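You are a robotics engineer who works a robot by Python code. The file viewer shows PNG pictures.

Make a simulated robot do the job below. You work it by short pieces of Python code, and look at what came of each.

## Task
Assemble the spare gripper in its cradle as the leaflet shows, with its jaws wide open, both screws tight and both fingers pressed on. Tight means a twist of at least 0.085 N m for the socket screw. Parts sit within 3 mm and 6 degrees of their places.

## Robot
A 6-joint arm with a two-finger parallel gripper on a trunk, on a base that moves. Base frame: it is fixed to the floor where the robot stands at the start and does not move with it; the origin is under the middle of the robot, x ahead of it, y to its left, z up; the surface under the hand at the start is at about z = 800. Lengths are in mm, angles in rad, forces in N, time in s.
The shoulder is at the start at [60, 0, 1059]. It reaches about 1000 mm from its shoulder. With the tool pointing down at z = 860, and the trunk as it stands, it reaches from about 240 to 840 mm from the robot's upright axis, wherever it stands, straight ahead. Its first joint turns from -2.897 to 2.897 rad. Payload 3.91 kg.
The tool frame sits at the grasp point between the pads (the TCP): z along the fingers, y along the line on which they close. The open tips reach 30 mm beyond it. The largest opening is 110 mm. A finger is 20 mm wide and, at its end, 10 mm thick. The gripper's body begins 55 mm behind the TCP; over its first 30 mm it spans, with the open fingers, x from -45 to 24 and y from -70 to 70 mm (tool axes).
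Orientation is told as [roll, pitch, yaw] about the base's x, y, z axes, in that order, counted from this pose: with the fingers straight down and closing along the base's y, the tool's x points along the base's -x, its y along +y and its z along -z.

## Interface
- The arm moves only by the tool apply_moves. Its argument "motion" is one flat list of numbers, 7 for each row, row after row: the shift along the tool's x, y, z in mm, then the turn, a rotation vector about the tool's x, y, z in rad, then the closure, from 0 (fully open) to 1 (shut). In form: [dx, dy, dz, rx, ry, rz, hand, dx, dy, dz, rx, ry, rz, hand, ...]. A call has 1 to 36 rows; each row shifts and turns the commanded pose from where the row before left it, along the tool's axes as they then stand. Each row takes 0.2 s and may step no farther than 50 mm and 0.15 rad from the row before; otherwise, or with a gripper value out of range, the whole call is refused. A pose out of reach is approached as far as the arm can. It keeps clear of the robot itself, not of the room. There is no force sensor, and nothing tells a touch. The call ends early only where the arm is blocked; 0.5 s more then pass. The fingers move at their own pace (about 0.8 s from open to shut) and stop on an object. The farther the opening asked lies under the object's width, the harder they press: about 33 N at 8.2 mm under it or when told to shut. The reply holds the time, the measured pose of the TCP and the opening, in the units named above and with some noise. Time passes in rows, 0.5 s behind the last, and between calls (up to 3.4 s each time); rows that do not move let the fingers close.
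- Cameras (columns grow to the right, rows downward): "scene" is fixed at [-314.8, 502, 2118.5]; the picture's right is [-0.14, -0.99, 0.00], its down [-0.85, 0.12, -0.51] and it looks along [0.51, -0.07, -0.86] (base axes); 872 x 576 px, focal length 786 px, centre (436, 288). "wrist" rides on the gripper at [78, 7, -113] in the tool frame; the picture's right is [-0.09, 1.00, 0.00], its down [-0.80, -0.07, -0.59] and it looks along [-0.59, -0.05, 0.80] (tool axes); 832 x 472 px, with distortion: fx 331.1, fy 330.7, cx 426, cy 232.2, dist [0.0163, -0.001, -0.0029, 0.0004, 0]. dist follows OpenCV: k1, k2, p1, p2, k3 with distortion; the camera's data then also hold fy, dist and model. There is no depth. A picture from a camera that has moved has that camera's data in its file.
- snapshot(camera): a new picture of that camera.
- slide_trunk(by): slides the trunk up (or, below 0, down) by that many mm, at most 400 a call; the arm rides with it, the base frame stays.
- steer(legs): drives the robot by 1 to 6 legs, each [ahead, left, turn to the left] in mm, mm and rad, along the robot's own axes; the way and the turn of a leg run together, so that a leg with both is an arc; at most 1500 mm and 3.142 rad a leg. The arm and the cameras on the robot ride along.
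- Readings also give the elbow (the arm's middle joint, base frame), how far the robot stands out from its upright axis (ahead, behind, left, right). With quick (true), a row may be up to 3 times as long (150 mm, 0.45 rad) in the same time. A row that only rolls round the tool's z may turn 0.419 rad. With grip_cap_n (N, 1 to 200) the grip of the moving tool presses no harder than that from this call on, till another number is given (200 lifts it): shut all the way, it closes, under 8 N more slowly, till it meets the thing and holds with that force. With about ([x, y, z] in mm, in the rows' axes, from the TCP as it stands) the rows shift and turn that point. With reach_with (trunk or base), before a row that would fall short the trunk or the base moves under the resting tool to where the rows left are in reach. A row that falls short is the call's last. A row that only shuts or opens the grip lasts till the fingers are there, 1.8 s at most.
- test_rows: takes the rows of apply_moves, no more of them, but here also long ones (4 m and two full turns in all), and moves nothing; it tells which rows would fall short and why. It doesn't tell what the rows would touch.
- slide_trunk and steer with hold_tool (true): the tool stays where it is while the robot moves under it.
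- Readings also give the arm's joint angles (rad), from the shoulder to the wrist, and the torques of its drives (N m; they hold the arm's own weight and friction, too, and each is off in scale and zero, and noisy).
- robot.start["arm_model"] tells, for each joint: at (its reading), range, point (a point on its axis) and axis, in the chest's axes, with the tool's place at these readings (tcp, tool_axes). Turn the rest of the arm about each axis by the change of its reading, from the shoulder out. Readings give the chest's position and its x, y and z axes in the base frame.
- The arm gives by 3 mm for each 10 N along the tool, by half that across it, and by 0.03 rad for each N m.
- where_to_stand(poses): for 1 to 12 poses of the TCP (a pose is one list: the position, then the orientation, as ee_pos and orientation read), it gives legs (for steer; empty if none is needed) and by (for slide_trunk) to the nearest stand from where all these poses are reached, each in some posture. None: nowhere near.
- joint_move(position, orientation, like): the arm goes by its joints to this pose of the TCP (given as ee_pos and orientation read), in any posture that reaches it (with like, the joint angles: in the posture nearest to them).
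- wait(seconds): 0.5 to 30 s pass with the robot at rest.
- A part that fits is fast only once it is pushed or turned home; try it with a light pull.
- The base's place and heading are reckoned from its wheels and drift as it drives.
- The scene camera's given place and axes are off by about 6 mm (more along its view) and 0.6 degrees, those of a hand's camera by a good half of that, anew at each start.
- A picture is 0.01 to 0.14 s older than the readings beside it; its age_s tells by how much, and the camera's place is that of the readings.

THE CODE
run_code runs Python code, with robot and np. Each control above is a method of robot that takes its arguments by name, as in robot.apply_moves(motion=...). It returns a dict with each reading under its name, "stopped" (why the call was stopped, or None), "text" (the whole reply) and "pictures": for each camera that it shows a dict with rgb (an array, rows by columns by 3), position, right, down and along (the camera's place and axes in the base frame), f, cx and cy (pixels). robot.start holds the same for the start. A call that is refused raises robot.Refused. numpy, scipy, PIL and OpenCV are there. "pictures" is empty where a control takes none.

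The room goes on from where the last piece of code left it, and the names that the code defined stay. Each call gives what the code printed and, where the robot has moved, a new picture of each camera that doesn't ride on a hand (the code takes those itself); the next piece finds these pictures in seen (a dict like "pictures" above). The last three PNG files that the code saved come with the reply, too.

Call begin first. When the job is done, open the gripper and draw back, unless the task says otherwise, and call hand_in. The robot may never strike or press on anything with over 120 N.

Request:
begin()

```text
The code runs in /workdir/runs/start0.
clock: 0.0
ee_pos: [503.6, 77.2, 1082.3]
orientation: [-0.002, 0.0, 0.001]
opening: 109.9
joint angles: [-0.321, 0.421, 0.0, 1.543, 0.0, 1.178, 0.321]
joint torques: [-0.08, -14.12, -0.42, -6.52, -1.06, 0.07, -0.18]
elbow: [182.5, 38.5, 1470.3]
trunk travel left (down, up): [-474.0, 66.0]
robot x, y, heading: [1.8, -0.8, 0.002]
stands out: [548.0, 280.0, 280.0, 280.0]
chest position: [1.0, 1.0, 1058.8]
chest axes: [[1.0, 0.0, -0.0008], [0.0, 1.0, -0.0004], [0.0008, 0.0004, 1.0]]
at 0 s; pictures: scene
```

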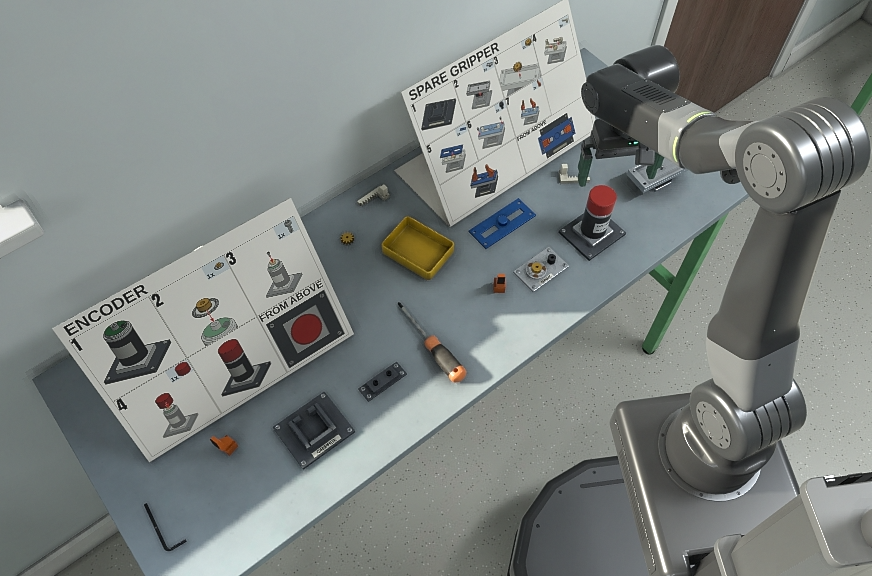

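```python
import json
from PIL import Image
s=robot.start
for k,v in s.items():
    if k!='pictures': print(k, v)
for c,p in s['pictures'].items():
    print(c,{k:(v if k!='rgb' else v.shape) for k,v in p.items()})
r=robot.snapshot(camera='wrist')
for c,p in r['pictures'].items():
    print(c,{k:(v if k!='rgb' else v.shape) for k,v in p.items()})
Image.fromarray(r['pictures']['wrist']['rgb']).save('w.png')
im=Image.fromarray(s['pictures']['scene']['rgb'])
im.crop((380,0,700,300)).resize((1280,1200),Image.LANCZOS).save('s1.png')
im.crop((100,160,500,576)).resize((1200,1248),Image.LANCZOS).save('s2.png')
```

```text
stopped None
text clock: 0.0
ee_pos: [503.6, 77.2, 1082.3]
orientation: [-0.002, 0.0, 0.001]
opening: 109.9
joint angles: [-0.321, 0.421, 0.0, 1.543, 0.0, 1.178, 0.321]
joint torques: [-0.08, -14.12, -0.42, -6.52, -1.06, 0.07, -0.18]
elbow: [182.5, 38.5, 1470.3]
trunk travel left (down, up): [-474.0, 66.0]
robot x, y, heading: [1.8, -0.8, 0.002]
stands out: [548.0, 280.0, 280.0, 280.0]
chest position: [1.0, 1.0, 1058.8]
chest axes: [[1.0, 0.0, -0.0008], [0.0, 1.0, -0.0004], [0.0008, 0.0004, 1.0]]
clock 0.0
ee_pos [503.6, 77.2, 1082.3]
orientation [-0.002, 0.0, 0.001]
opening 109.9
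joint angles [-0.321, 0.421, 0.0, 1.543, 0.0, 1.178, 0.321]
joint torques [-0.08, -14.12, -0.42, -6.52, -1.06, 0.07, -0.18]
elbow [182.5, 38.5, 1470.3]
trunk travel left (down, up) [-474.0, 66.0]
robot x, y, heading [1.8, -0.8, 0.002]
stands out [548.0, 280.0, 280.0, 280.0]
chest position [1.0, 1.0, 1058.8]
chest axes [[1.0, 0.0, -0.0008], [0.0, 1.0, -0.0004], [0.0008, 0.0004, 1.0]]
arm_model {'at': [-0.32079, 0.42062, 0.0, 1.54357, 0.0, 1.1774, 0.32079], 'range': [[-2.86234, 2.86234], [-1.46608, 2.05949], [0.0, 0.0], [0.03491, 2.6529], [-2.86234, 2.86234], [-2.00713, 2.00713], [-3.00197, 3.00197]], 'point': [[59.3, -0.3, -179.8], [59.1, -0.4, 0.2], [109.0, 16.2, 118.0], [182.1, 40.4, 413.2], [265.0, 68.0, 322.9], [500.2, 77.5, 229.3], [500.2, 77.5, 159.3]], 'axis': [[0.0008, 0.0004, -1.0], [-0.3153, 0.949, 0.0001], [0.0, 0.0, 0.0], [-0.3153, 0.949, 0.0001], [0.8768, 0.2913, -0.3826], [-0.3153, 0.949, 0.0], [0.0009, 0.0003, -1.0]], 'slides': [False, False, False, False, False, False, False], 'tcp': [500.3, 77.6, 24.3], 'tool_axes': [[-1.0, 0.0, -0.0009], [0.0, 1.0, 0.0003], [0.0009, 0.0003, -1.0]]}
scene {'position': array([-314.8,  502. , 2118.5]), 'right': array([-0.1365, -0.9906,  0.    ]), 'down': array([-0.8509,  0.1172, -0.5121]), 'along': array([ 0.5073, -0.0699, -0.8589]), 'f': 786.0, 'cx': 436.0, 'cy': 288.0, 'age_s': 0.061, 'rgb': (576, 872, 3)}
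wrist {'position': array([ 423.4,   86.4, 1193.8]), 'right': array([ 8.800e-02,  9.961e-01, -4.000e-04]), 'down': array([ 0.8019, -0.0705,  0.5934]), 'along': array([ 0.591 , -0.0526, -0.8049]), 'f': 331.1, 'cx': 426.0, 'cy': 232.2, 'fy': 330.7, 'dist': array([ 0.0163, -0.001 , -0.0029,  0.0004,  0.    ]), 'model': 'radial', 'age_s': 0.03, 'rgb': (472, 832, 3)}
wrist {'position': array([ 423.4,   86.4, 1193.8]), 'right': array([ 8.800e-02,  9.961e-01, -4.000e-04]), 'down': array([ 0.8019, -0.0705,  0.5934]), 'along': array([ 0.591 , -0.0526, -0.8049]), 'f': 331.1, 'cx': 426.0, 'cy': 232.2, 'fy': 330.7, 'dist': array([ 0.0163, -0.001 , -0.0029,  0.0004,  0.    ]), 'model': 'radial', 'age_s': 0.03, 'rgb': (472, 832, 3)}
at 0 s; pictures: w.png, s1.png, s2.png
```

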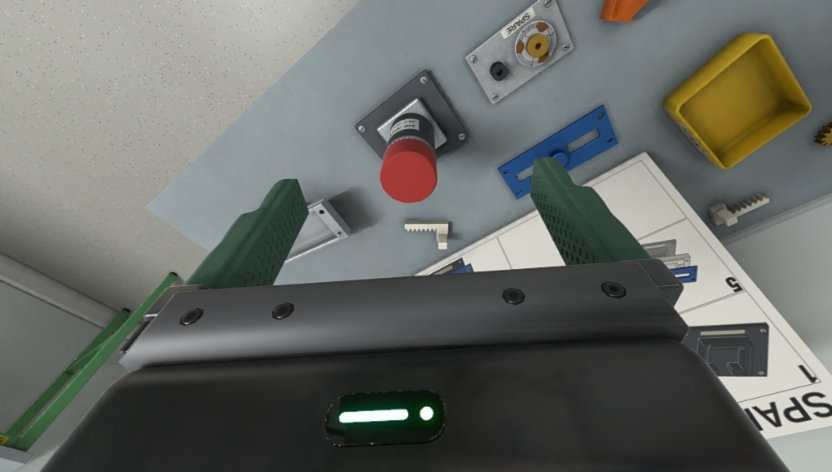

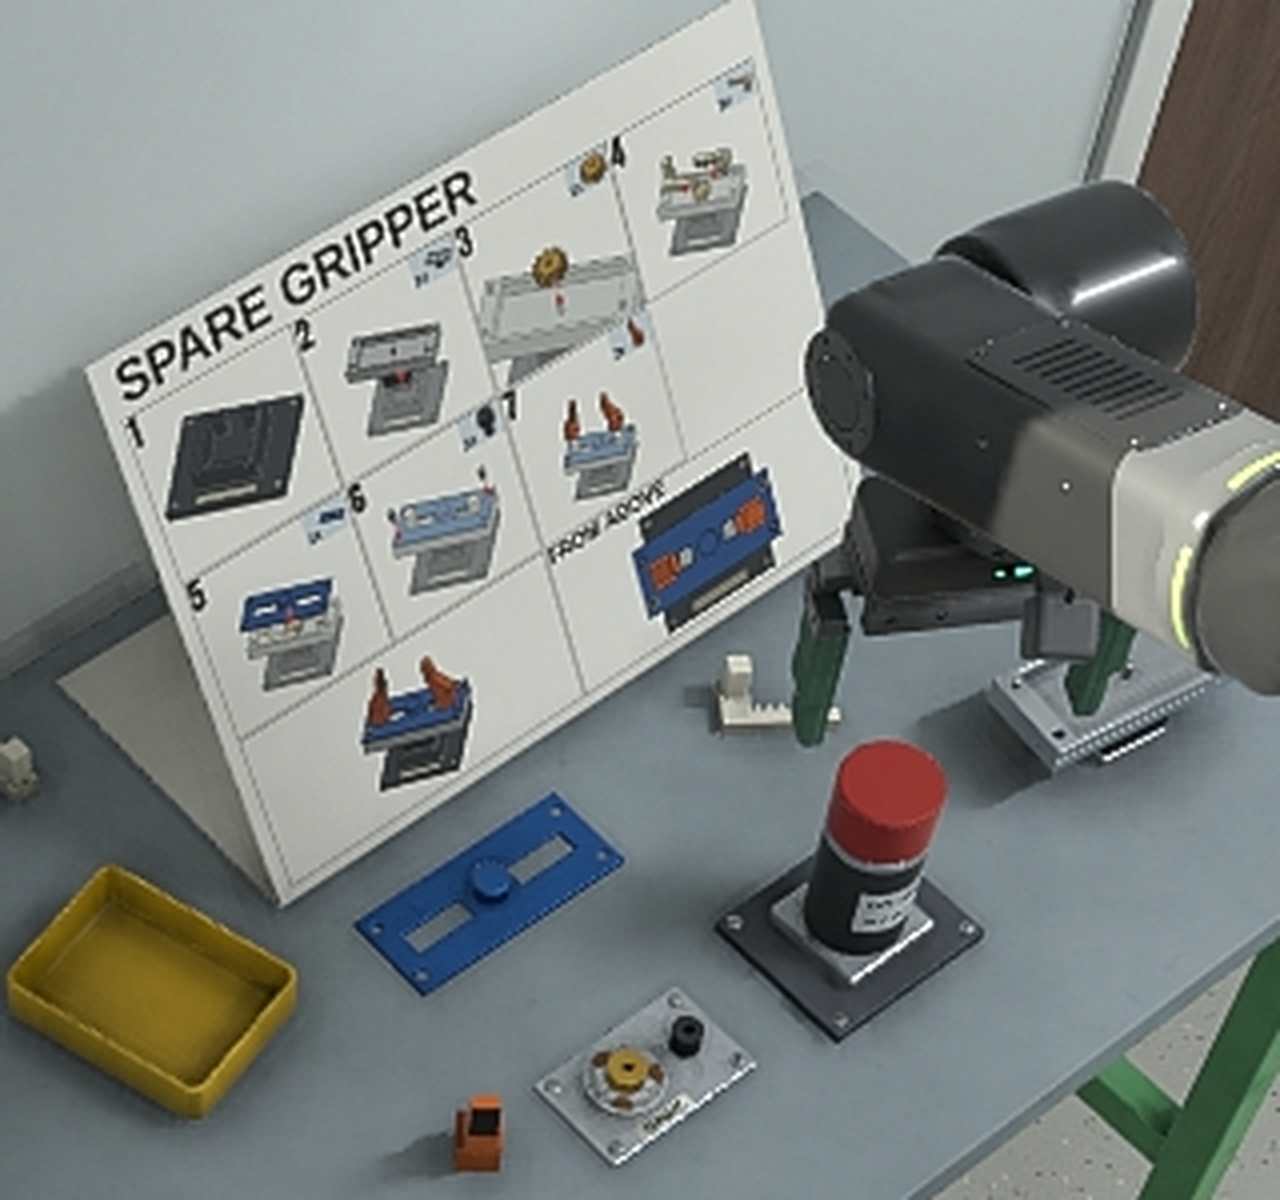

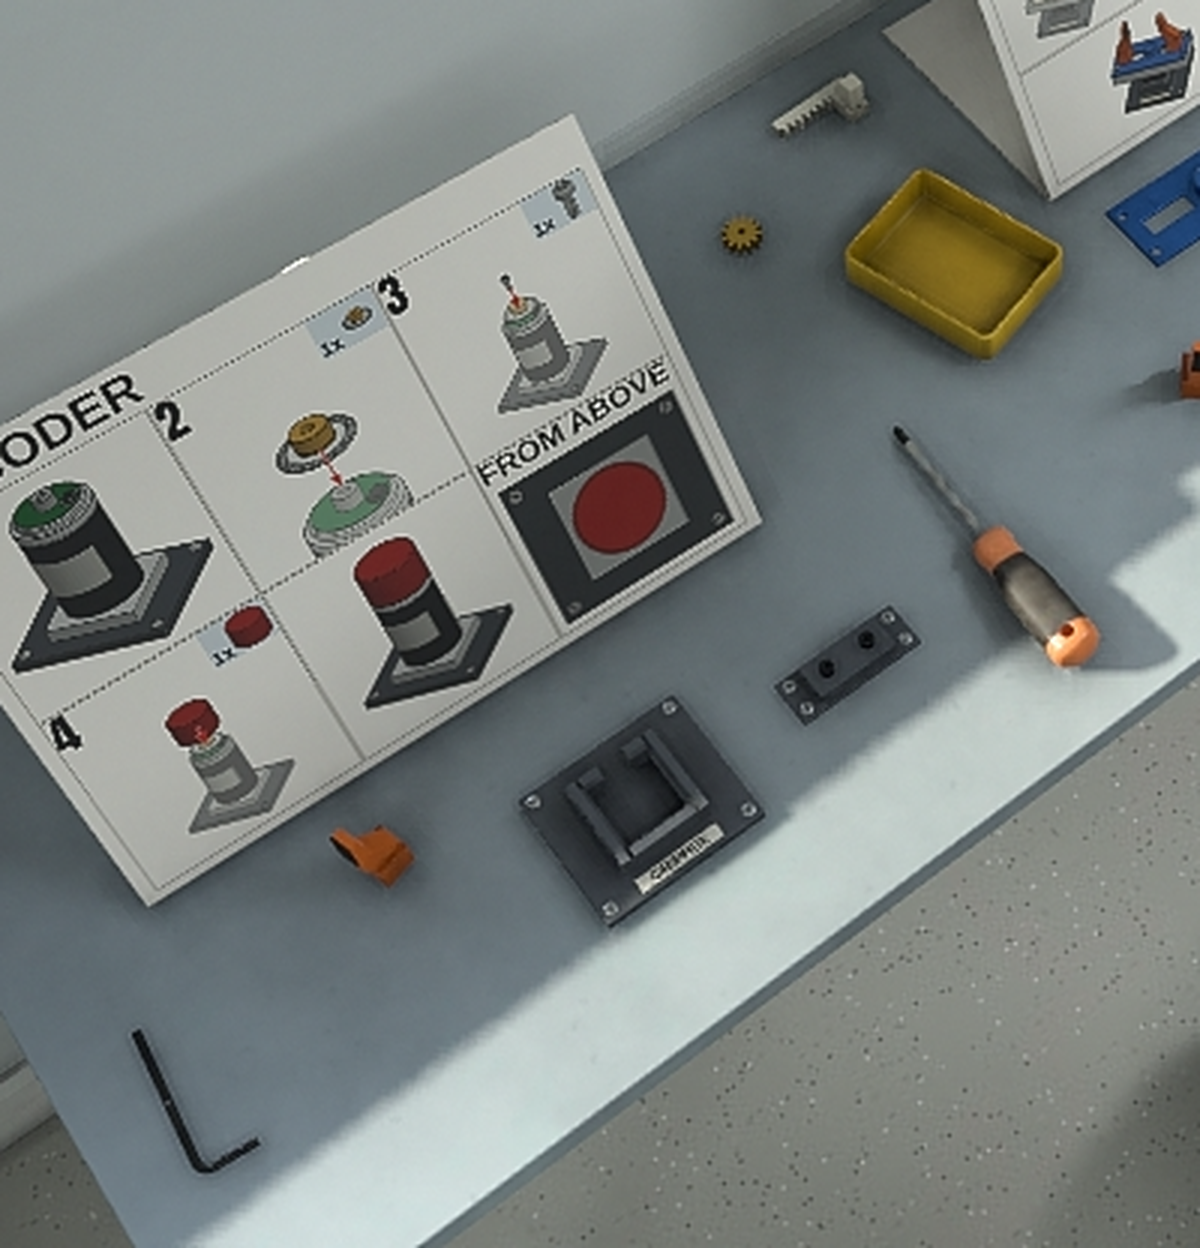

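```python
import cv2, time
from scipy.spatial.transform import Rotation as Rot
R0=np.diag([-1.,1,-1])
def o2R(o): return Rot.from_euler('xyz',o).as_matrix()@R0
def R2o(R): return Rot.from_matrix(R@R0).as_euler('xyz')
def camRT(p):
    R=np.array([p['right'],p['down'],p['along']],float)
    U,_,Vt=np.linalg.svd(R); R=U@Vt
    return R,np.array(p['position'],float)
def camK(p):
    K=np.array([[p['f'],0,p['cx']],[0,p.get('fy',p['f']),p['cy']],[0,0,1.]])
    return K,np.array(p.get('dist',np.zeros(5)),float)
def ray(p,uv):
    K,d=camK(p); R,t=camRT(p)
    n=cv2.undistortPoints(np.array([[uv]],float),K,d)[0,0]
    v=R.T@np.array([n[0],n[1],1.]); return t,v/np.linalg.norm(v)
def onz(p,uv,z):
    t,v=ray(p,uv); return t+v*(z-t[2])/v[2]
def proj(p,X):
    K,d=camK(p); R,t=camRT(p)
    X=np.atleast_2d(np.array(X,float)); Xc=(X-t)@R.T
    return cv2.projectPoints(Xc,np.zeros(3),np.zeros(3),K,d)[0][:,0]
np.set_printoptions(precision=2,suppress=True,linewidth=150)
S0=robot.start['pictures']['scene']
for n,uv in dict(cradle=(314,430),screws=(382,381),hexkey=(160,535),fingerA=(225,447),fingerB=(499,287),gear=(347,238),rackA=(374,195),rackB=(572,180),cover=(502,223),housing=(655,180),enc=(592,237),spare=(541,270),tray=(418,250),sd_tip=(400,305),sd_end=(458,376),
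  tabl1=(33,378),tabl2=(143,575),tabl3=(240,575),tabl4=(745,200),tabl5=(583,48),leafL=(450,226),leafR=(592,135),encL=(150,461),encR=(354,334)).items():
    print(n,onz(S0,uv,800))
print(robot.start['arm_model']['range'])
print([m for m in dir(robot) if not m.startswith('_')])
```

```text
cradle [204.55 647.56 800.  ]
screws [281.71 519.24 800.  ]
hexkey [ 57.33 908.97 800.  ]
fingerA [194.53 803.02 800.  ]
fingerB [449.4 272.4 800. ]
gear [605.67 557.55 800.  ]
rackA [707.11 492.7  800.  ]
rackB [689.44  71.59 800.  ]
cover [599.45 239.16 800.  ]
housing [ 665.34 -103.33  800.  ]
enc [540.19  64.27 800.  ]
spare [476.68 183.07 800.  ]
tray [557.02 418.41 800.  ]
sd_tip [435.62 468.67 800.  ]
sd_end [272.63 380.39 800.  ]
tabl1 [ 374.73 1150.7   800.  ]
tabl2 [ -2.81 933.36 800.  ]
tabl3 [-24.04 779.25 800.  ]
tabl4 [ 588.09 -275.16  800.  ]
tabl5 [1076.97  -44.07  800.  ]
leafL [606.58 346.08 800.  ]
leafR [806.79  -0.47 800.  ]
encL [186.86 931.3  800.  ]
encR [384.95 561.79 800.  ]
[[-2.86234, 2.86234], [-1.46608, 2.05949], [0.0, 0.0], [0.03491, 2.6529], [-2.86234, 2.86234], [-2.00713, 2.00713], [-3.00197, 3.00197]]
['Refused', 'start']
at 0 s; pictures: none, as the robot has not moved
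```

```python
TH=np.arctan2(0.502,0.865)
U=np.array([np.cos(TH),np.sin(TH),0]);V=np.array([-np.sin(TH),np.cos(TH),0]);Z=np.array([0,0,1.])
def uv(P): P=np.array(P); return np.array([P@U,P@V,P[2]])
def W(u,v,z): return u*U+v*V+z*Z
def onplane(p,px,P0,n):
    t,v=ray(p,px); return t+v*((P0-t)@n)/(v@n)
for b,tp in [((450,226),(402,93)),((150,461),(53,329)),((354,334),(291,198))]:
    B=onz(S0,b,800); print(uv(B),uv(onplane(S0,tp,B,V)))
B=onz(S0,(450,226),800)
print(uv(onplane(S0,(569,0),B-400*V,V)))
r=robot.steer(legs=[[0,0,TH],[40,170,0]])
print(r['text'])
```

```text
[698.34  -5.14 800.  ] [ 846.88   -5.14 1057.68]
[629.07 711.69 800.  ] [ 806.33  711.69 1022.85]
[614.92 292.67 800.  ] [ 753.56  292.67 1077.16]
[ 830.32 -405.14 1075.89]
clock: 3.2
ee_pos: [354.7, 475.0, 1082.2]
orientation: [-0.001, 0.001, 0.507]
opening: 109.9
joint angles: [-0.321, 0.421, 0.0, 1.543, 0.0, 1.178, 0.321]
joint torques: [-0.34, -13.6, -0.39, -6.65, -1.13, 0.05, -0.17]
elbow: [95.5, 289.8, 1468.0]
trunk travel left (down, up): [-474.0, 66.0]
robot x, y, heading: [-44.3, 158.8, 0.508]
stands out: [548.0, 280.0, 280.0, 280.0]
chest position: [-46.2, 164.4, 1057.6]
chest axes: [[0.8747, 0.4847, -0.0009], [-0.4847, 0.8747, -0.0006], [0.0005, 0.0009, 1.0]]
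at 3 s; pictures: scene
```

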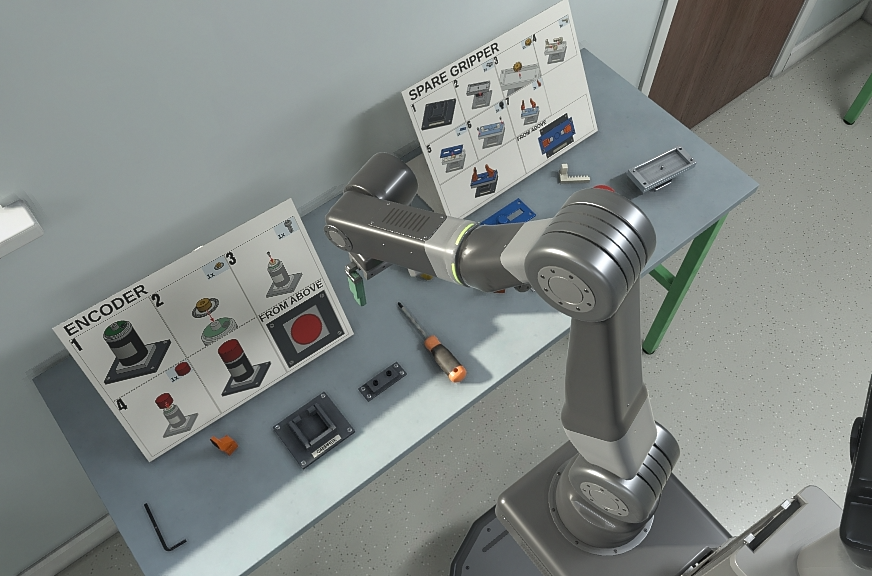

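```python
M=np.array([U,V,Z])   # base->table
class St: pass
st=St(); st.last=r; st.hand=0.0
def meas(r=None):
    r=r or st.last
    return M@np.array(r['ee_pos']), M@o2R(r['orientation'])
st.P,st.R=meas()
def TR(yaw=0,pitch=0,roll=0):
    # degrees, table frame; pitch>0 : fingers point forward (before yaw)
    return Rot.from_euler('xyz',[roll,-pitch,yaw],degrees=True).as_matrix()@R0
def ang(R):
    e=Rot.from_matrix(R@R0).as_euler('xyz',degrees=True); return np.array([e[2],-e[1],e[0]])
def mkrows(P0,Ra,P1,Rb,hand,step=40,rstep=0.13,n=None):
    rv=Rot.from_matrix(Ra.T@Rb).as_rotvec()
    if n is None: n=max(1,int(np.ceil(max(np.linalg.norm(P1-P0)/step,np.linalg.norm(rv)/rstep))))
    rows=[];Rc=Ra.copy();dR=Rot.from_rotvec(rv/n).as_matrix()
    for i in range(n):
        rows.append(list(Rc.T@(P1-P0)/n)+list(rv/n)+[hand]); Rc=Rc@dR
    return rows
def send(rows,**kw):
    for i in range(0,len(rows),36):
        ch=rows[i:i+36]
        r=robot.apply_moves(motion=[float(x) for row in ch for x in row],**kw)
        st.last=r
        for row in ch:
            st.P=st.P+st.R@np.array(row[:3]); st.R=st.R@Rot.from_rotvec(row[3:6]).as_matrix(); st.hand=row[6]
        if r['stopped']:
            print('STOPPED',r['stopped']); print(r['text']); st.P,st.R=meas(); return r
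    return r
def show(tag=''):
    P,R=meas(); print(tag,'meas',P,ang(R),'| err',P-st.P,np.degrees(Rot.from_matrix(R@st.R.T).as_rotvec()),'open',st.last['opening'],'q',np.array(st.last['joint angles']))
def go(P=None,R=None,hand=None,step=40,rstep=0.13,n=None,v=True,**kw):
    P=st.P if P is None else np.array(P,float); R=st.R if R is None else R
    hand=st.hand if hand is None else hand
    r=send(mkrows(st.P,st.R,P,R,hand,step,rstep,n),**kw)
    if v: show()
    return r
def test(P,R):
    rows=mkrows(st.P,st.R,np.array(P,float),R,st.hand,step=200,rstep=0.4)
    r=robot.test_rows(motion=[float(x) for row in rows for x in row]); return r['text']
PICS={}
def snap(name=None,cam='wrist',save=True):
    r=robot.snapshot(camera=cam); p=dict(r['pictures'][cam])
    for k in ['position','right','down','along']: p[k]=M@np.array(p[k])
    if 'ee_pos' in r: p['P'],p['R']=meas(r)
    p['cP'],p['cR']=st.P.copy(),st.R.copy()
    if name:
        PICS[name]=p
        if save: Image.fromarray(p['rgb']).save(name+'.png')
    return p
def rectify(p,O,ex,ey,w,h,res,interp=cv2.INTER_CUBIC):
    # picture of plane patch centred on O; ex to the right, ey downward; w,h mm ; res px/mm
    xs=(np.arange(int(w*res))+.5)/res-w/2; ys=(np.arange(int(h*res))+.5)/res-h/2
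    X,Y=np.meshgrid(xs,ys)
    Pw=np.array(O,float)+X[...,None]*np.array(ex,float)+Y[...,None]*np.array(ey,float)
    K,d=camK(p);R,t=camRT(p)
    C=(Pw-t)@R.T; x=C[...,0]/C[...,2]; y=C[...,1]/C[...,2]; r2=x*x+y*y
    k=1+d[0]*r2+d[1]*r2*r2+d[4]*r2**3
    xd=x*k+2*d[2]*x*y+d[3]*(r2+2*x*x); yd=y*k+d[2]*(r2+2*y*y)+2*d[3]*x*y
    mu=(K[0,0]*xd+K[0,2]).astype(np.float32); mv=(K[1,1]*yd+K[1,2]).astype(np.float32)
    mu[C[...,2]<=0]=-10
    return cv2.remap(p['rgb'],mu,mv,interp)
def sv(a,name): Image.fromarray(a).save(name+'.png')
CAM=np.array([78,7,-113.])
LN=np.array([-0.883,0,0.473]); LD=np.array([-0.473,0,-0.883]); LC=np.array([769,-205,932.])
Rl=TR(0,50)
Pl=LC+LN*250+LD*60-Rl@CAM
print(Pl, test(Pl,Rl))
print(robot.snapshot(camera='wrist').keys())
```

```text
[ 656.57 -212.    984.39] every row is in reach
dict_keys(['stopped', 'text', 'taken', 'pictures'])
at 3 s; pictures: scene
```

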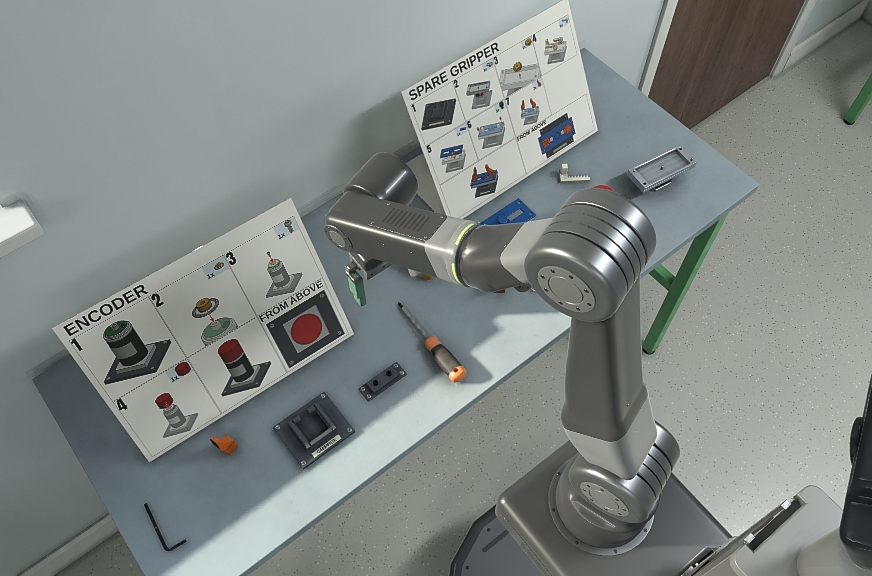

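```python
go([600,-100,1100],TR(0,25))
go(Pl+[0,0,40],Rl)
p=snap('L0')
print(robot.snapshot(camera='wrist')['text'], robot.snapshot(camera='wrist')['taken'])
sv(rectify(p,LC,[0,-1,0],LD,440,340,3),'L0r')
```

```text
meas [ 601.03  -98.95 1100.5 ] [ 0.07 24.87 -0.11] | err [1.03 1.05 0.5 ] [-0.1   0.13  0.02] open 109.9 q [ 0.41  0.5   0.    1.39  0.23  0.87 -0.55]
 meas [ 655.79 -212.59 1023.3 ] [ 0.24 49.96 -0.46] | err [-0.78 -0.59 -1.09] [-0.29  0.04 -0.11] open 109.9 q [ 0.67  0.76  0.    1.25  0.97  0.62 -1.36]
taken
at 7 s; pictures: scene, L0.png, L0r.png
```

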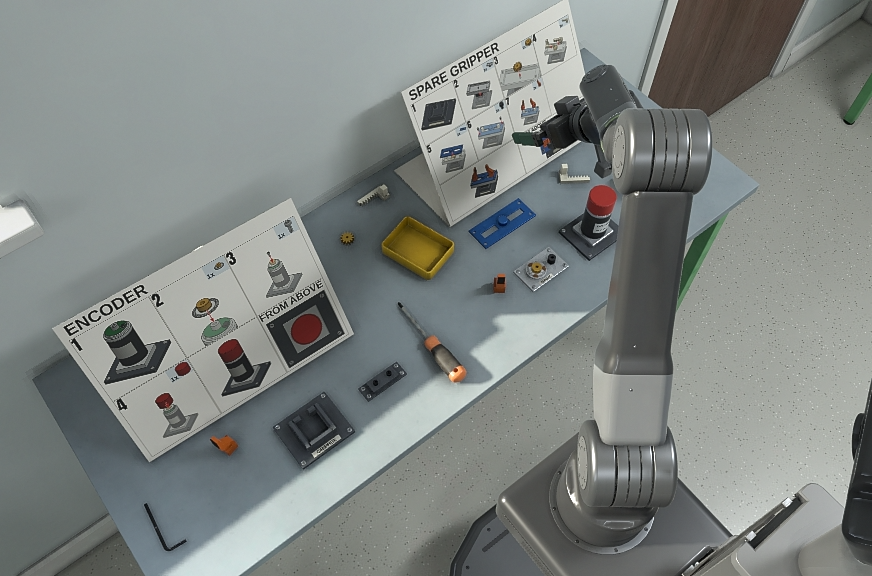

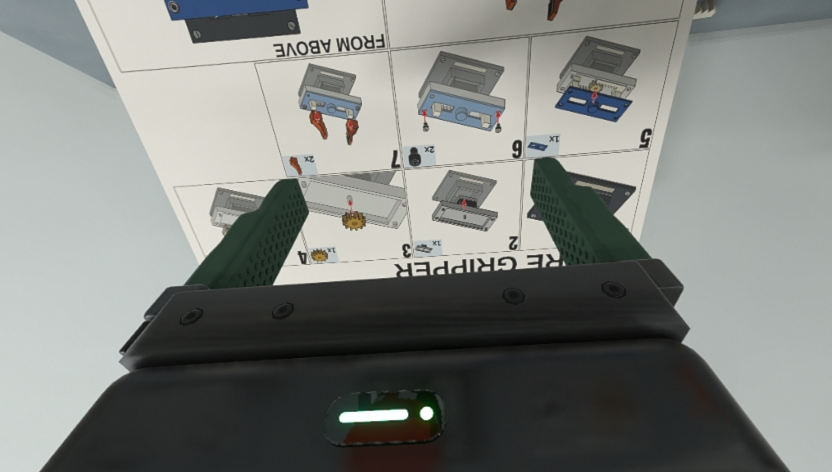

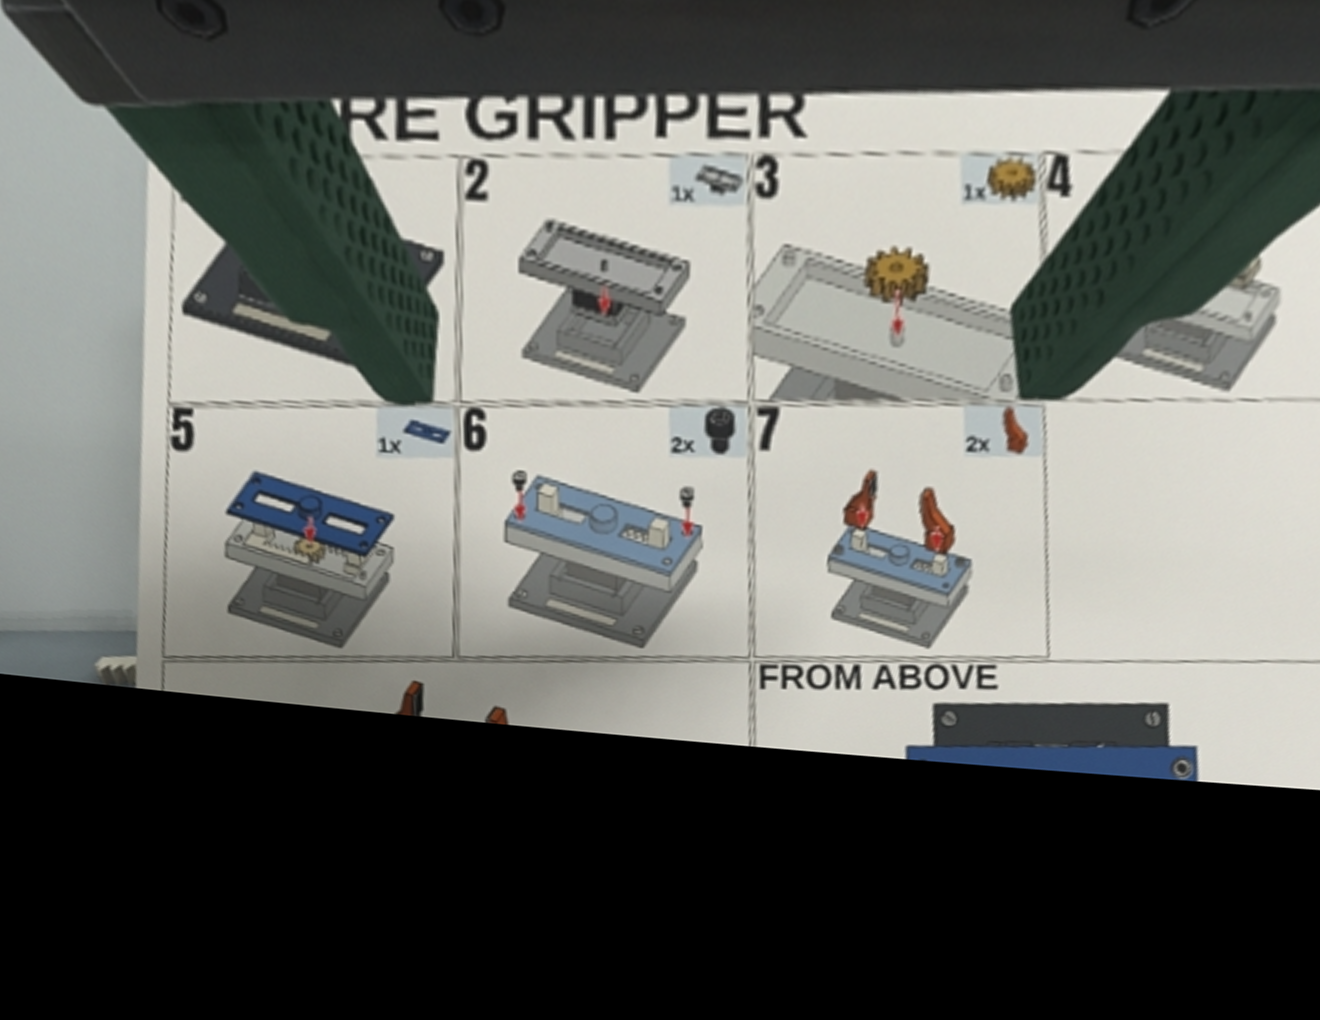

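```python
def lookL(x,y,d=185,pitch=58,name=None):
    T=LC+x*np.array([0,-1,0])+y*LD
    R=TR(0,pitch)
    dirv=R@np.array([-np.sin(np.radians(17)),0,np.cos(np.radians(17))])
    C=T-dirv*d/(-dirv@LN)
    P=C-R@CAM
    go(P,R,v=False); p=snap(name,save=False); print(name,'cam',C,'tcp',P)
    return p,T
ims=[]
for i,(x,y) in enumerate([(-70,-77),(60,-77),(178,-77)]):
    p,T=lookL(x,y,name='L1%d'%i)
    sv(rectify(p,T,[0,-1,0],LD,200 if i<2 else 140,100,7),'L1%d'%i)
```

```text
L10 cam [ 622.21 -135.   1049.08] tcp [ 759.37 -142.   1055.35]
L11 cam [ 622.21 -265.   1049.08] tcp [ 759.37 -272.   1055.35]
L12 cam [ 622.21 -383.   1049.08] tcp [ 759.37 -390.   1055.35]
at 11 s; pictures: scene, L10.png, L11.png, L12.png
```

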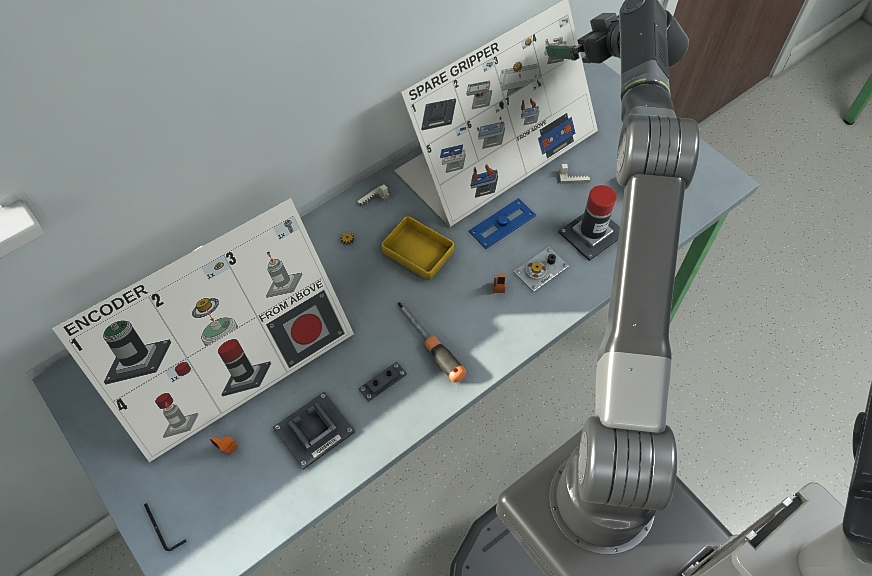

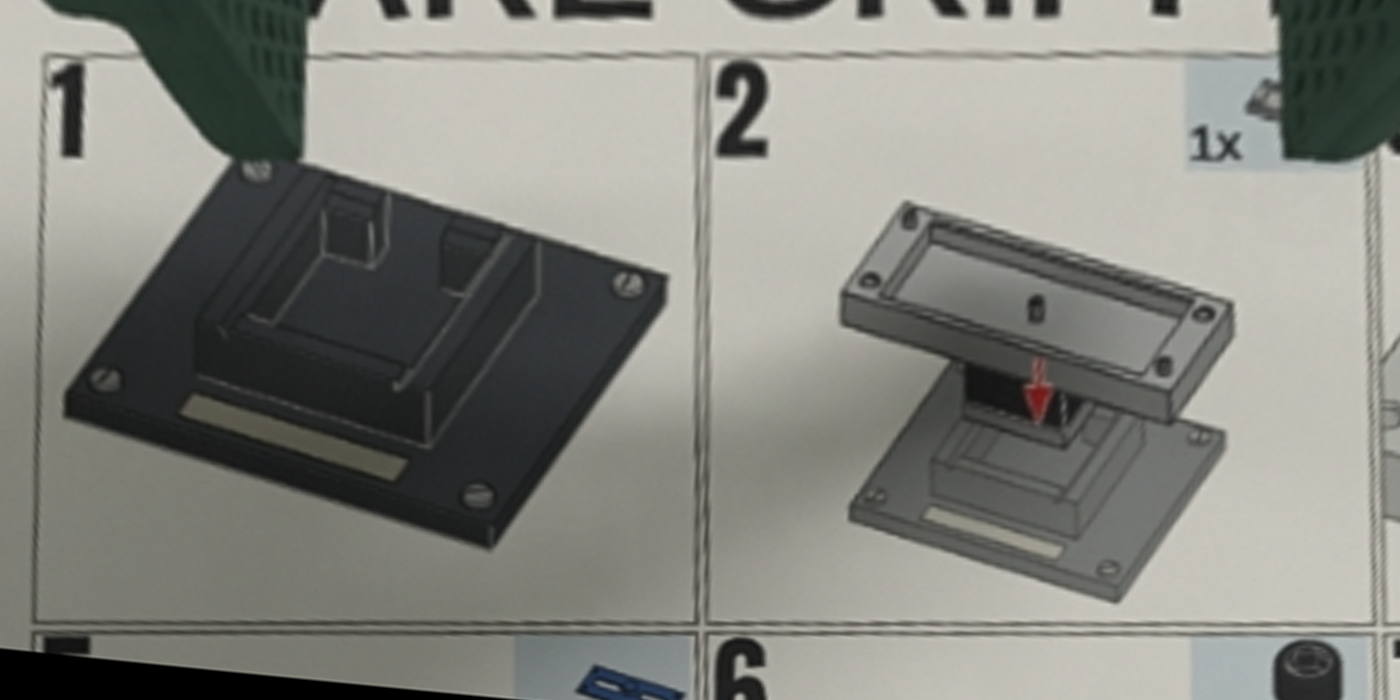

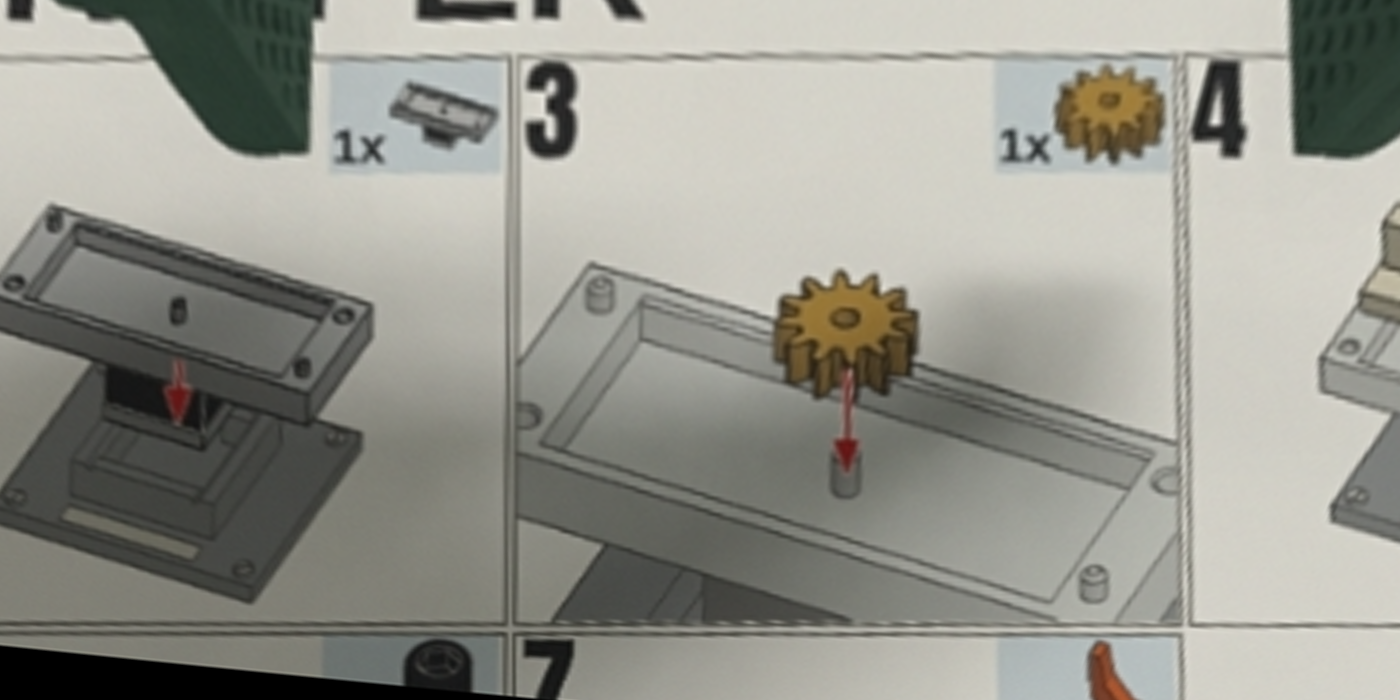

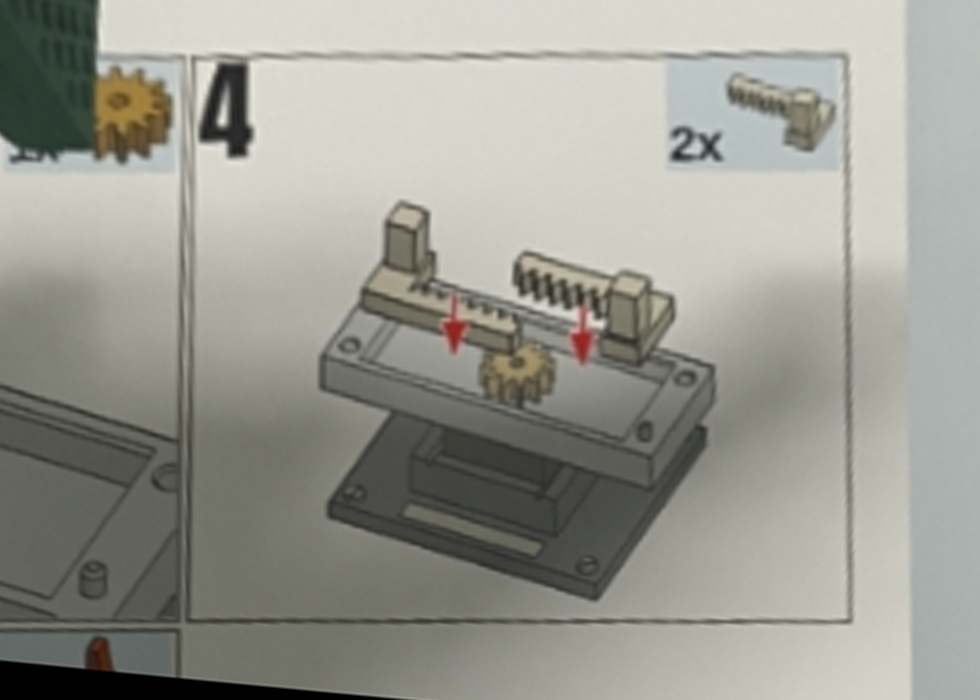

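```python
for i,(x,y) in enumerate([(80,7),(-18,7),(-115,7)]):
    p,T=lookL(x,y,d=178,name='L2%d'%i)
    sv(rectify(p,T,[0,-1,0],LD,110,95,9),'L2%d'%i)
```

```text
L20 cam [ 589.41 -285.    973.05] tcp [ 726.57 -292.    979.32]
L21 cam [ 589.41 -187.    973.05] tcp [ 726.57 -194.    979.32]
L22 cam [589.41 -90.   973.05] tcp [726.57 -97.   979.32]
at 14 s; pictures: scene, L20.png, L21.png, L22.png
```

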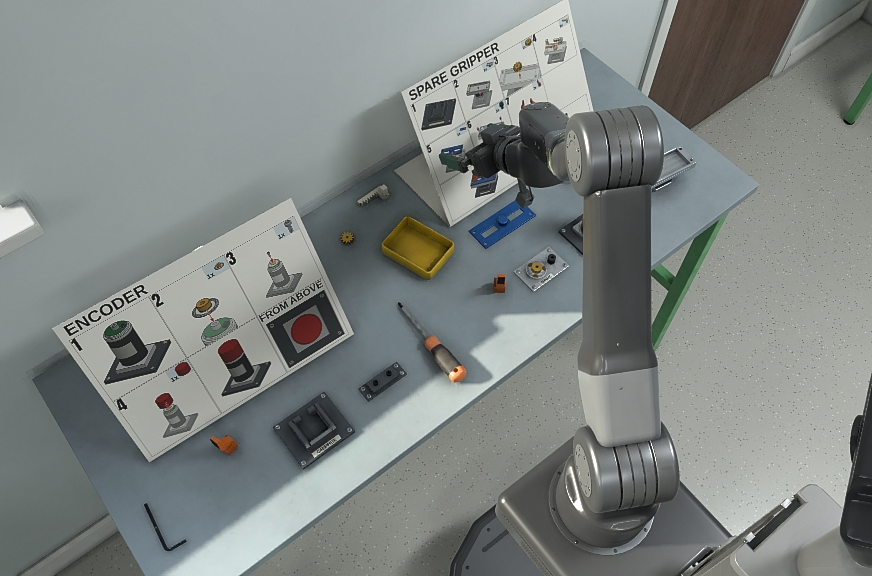

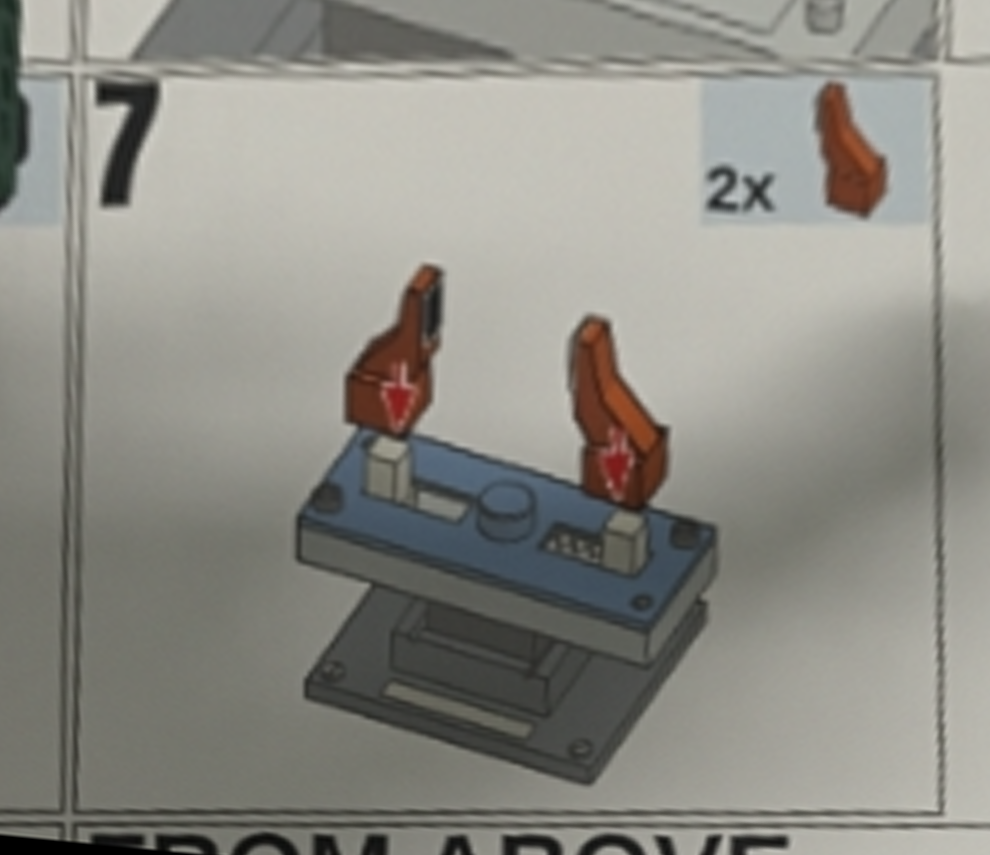

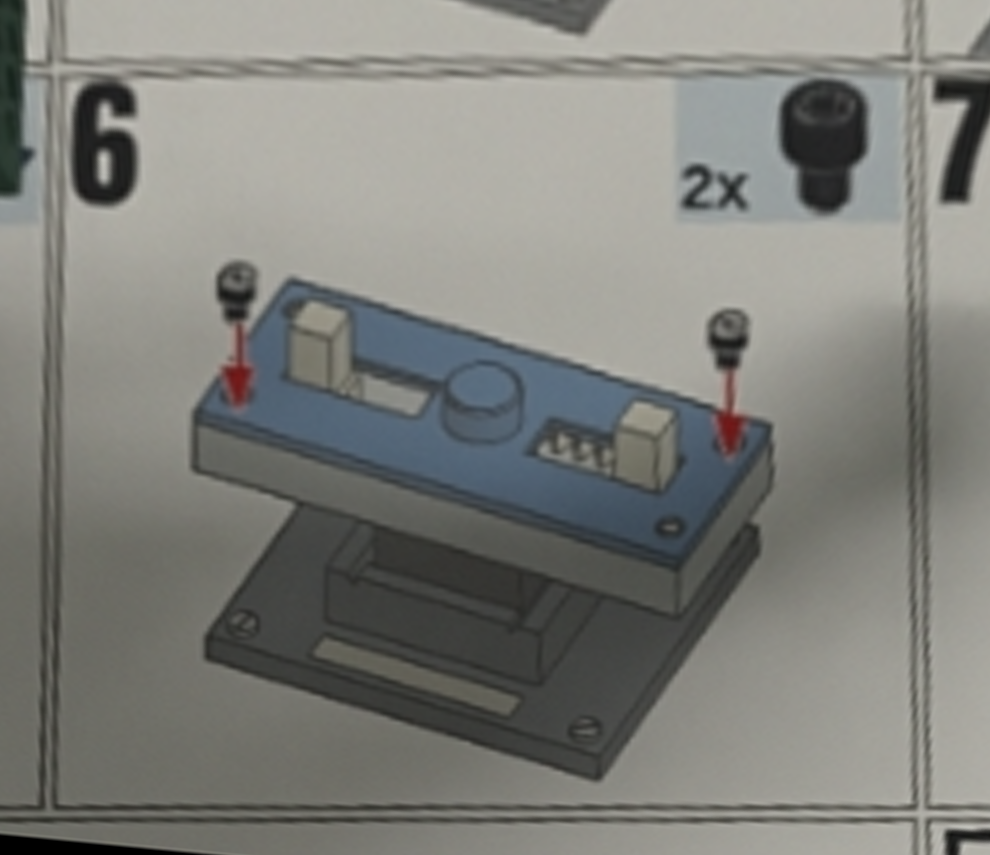

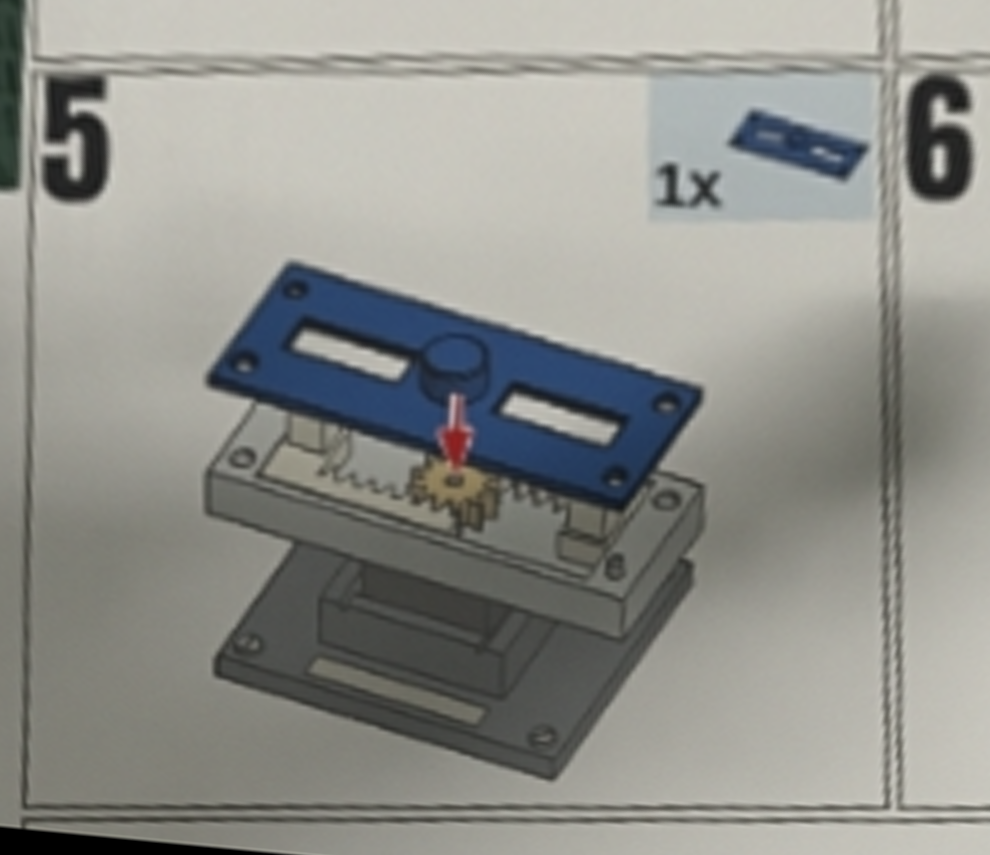

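```python
for i,(x,y) in enumerate([(-67,92),(130,92)]):
    p,T=lookL(x,y,d=195,pitch=36,name='L3%d'%i)
    sv(rectify(p,T,[0,-1,0],LD,140,100,9),'L3%d'%i)
go([640,-335,1020],TR(0,0))
p=snap('H0')
```

```text
L30 cam [ 568.15 -138.    969.32] tcp [ 697.68 -145.    923.75]
L31 cam [ 568.15 -335.    969.32] tcp [ 697.68 -342.    923.75]
 meas [ 638.61 -336.62 1018.5 ] [-0.16 -0.23 -0.06] | err [-1.39 -1.62 -1.5 ] [-0.06  0.23 -0.16] open 109.9 q [ 0.64  1.14  0.    0.45 -0.    1.55 -0.66]
at 18 s; pictures: scene, L30.png, L31.png, H0.png
```

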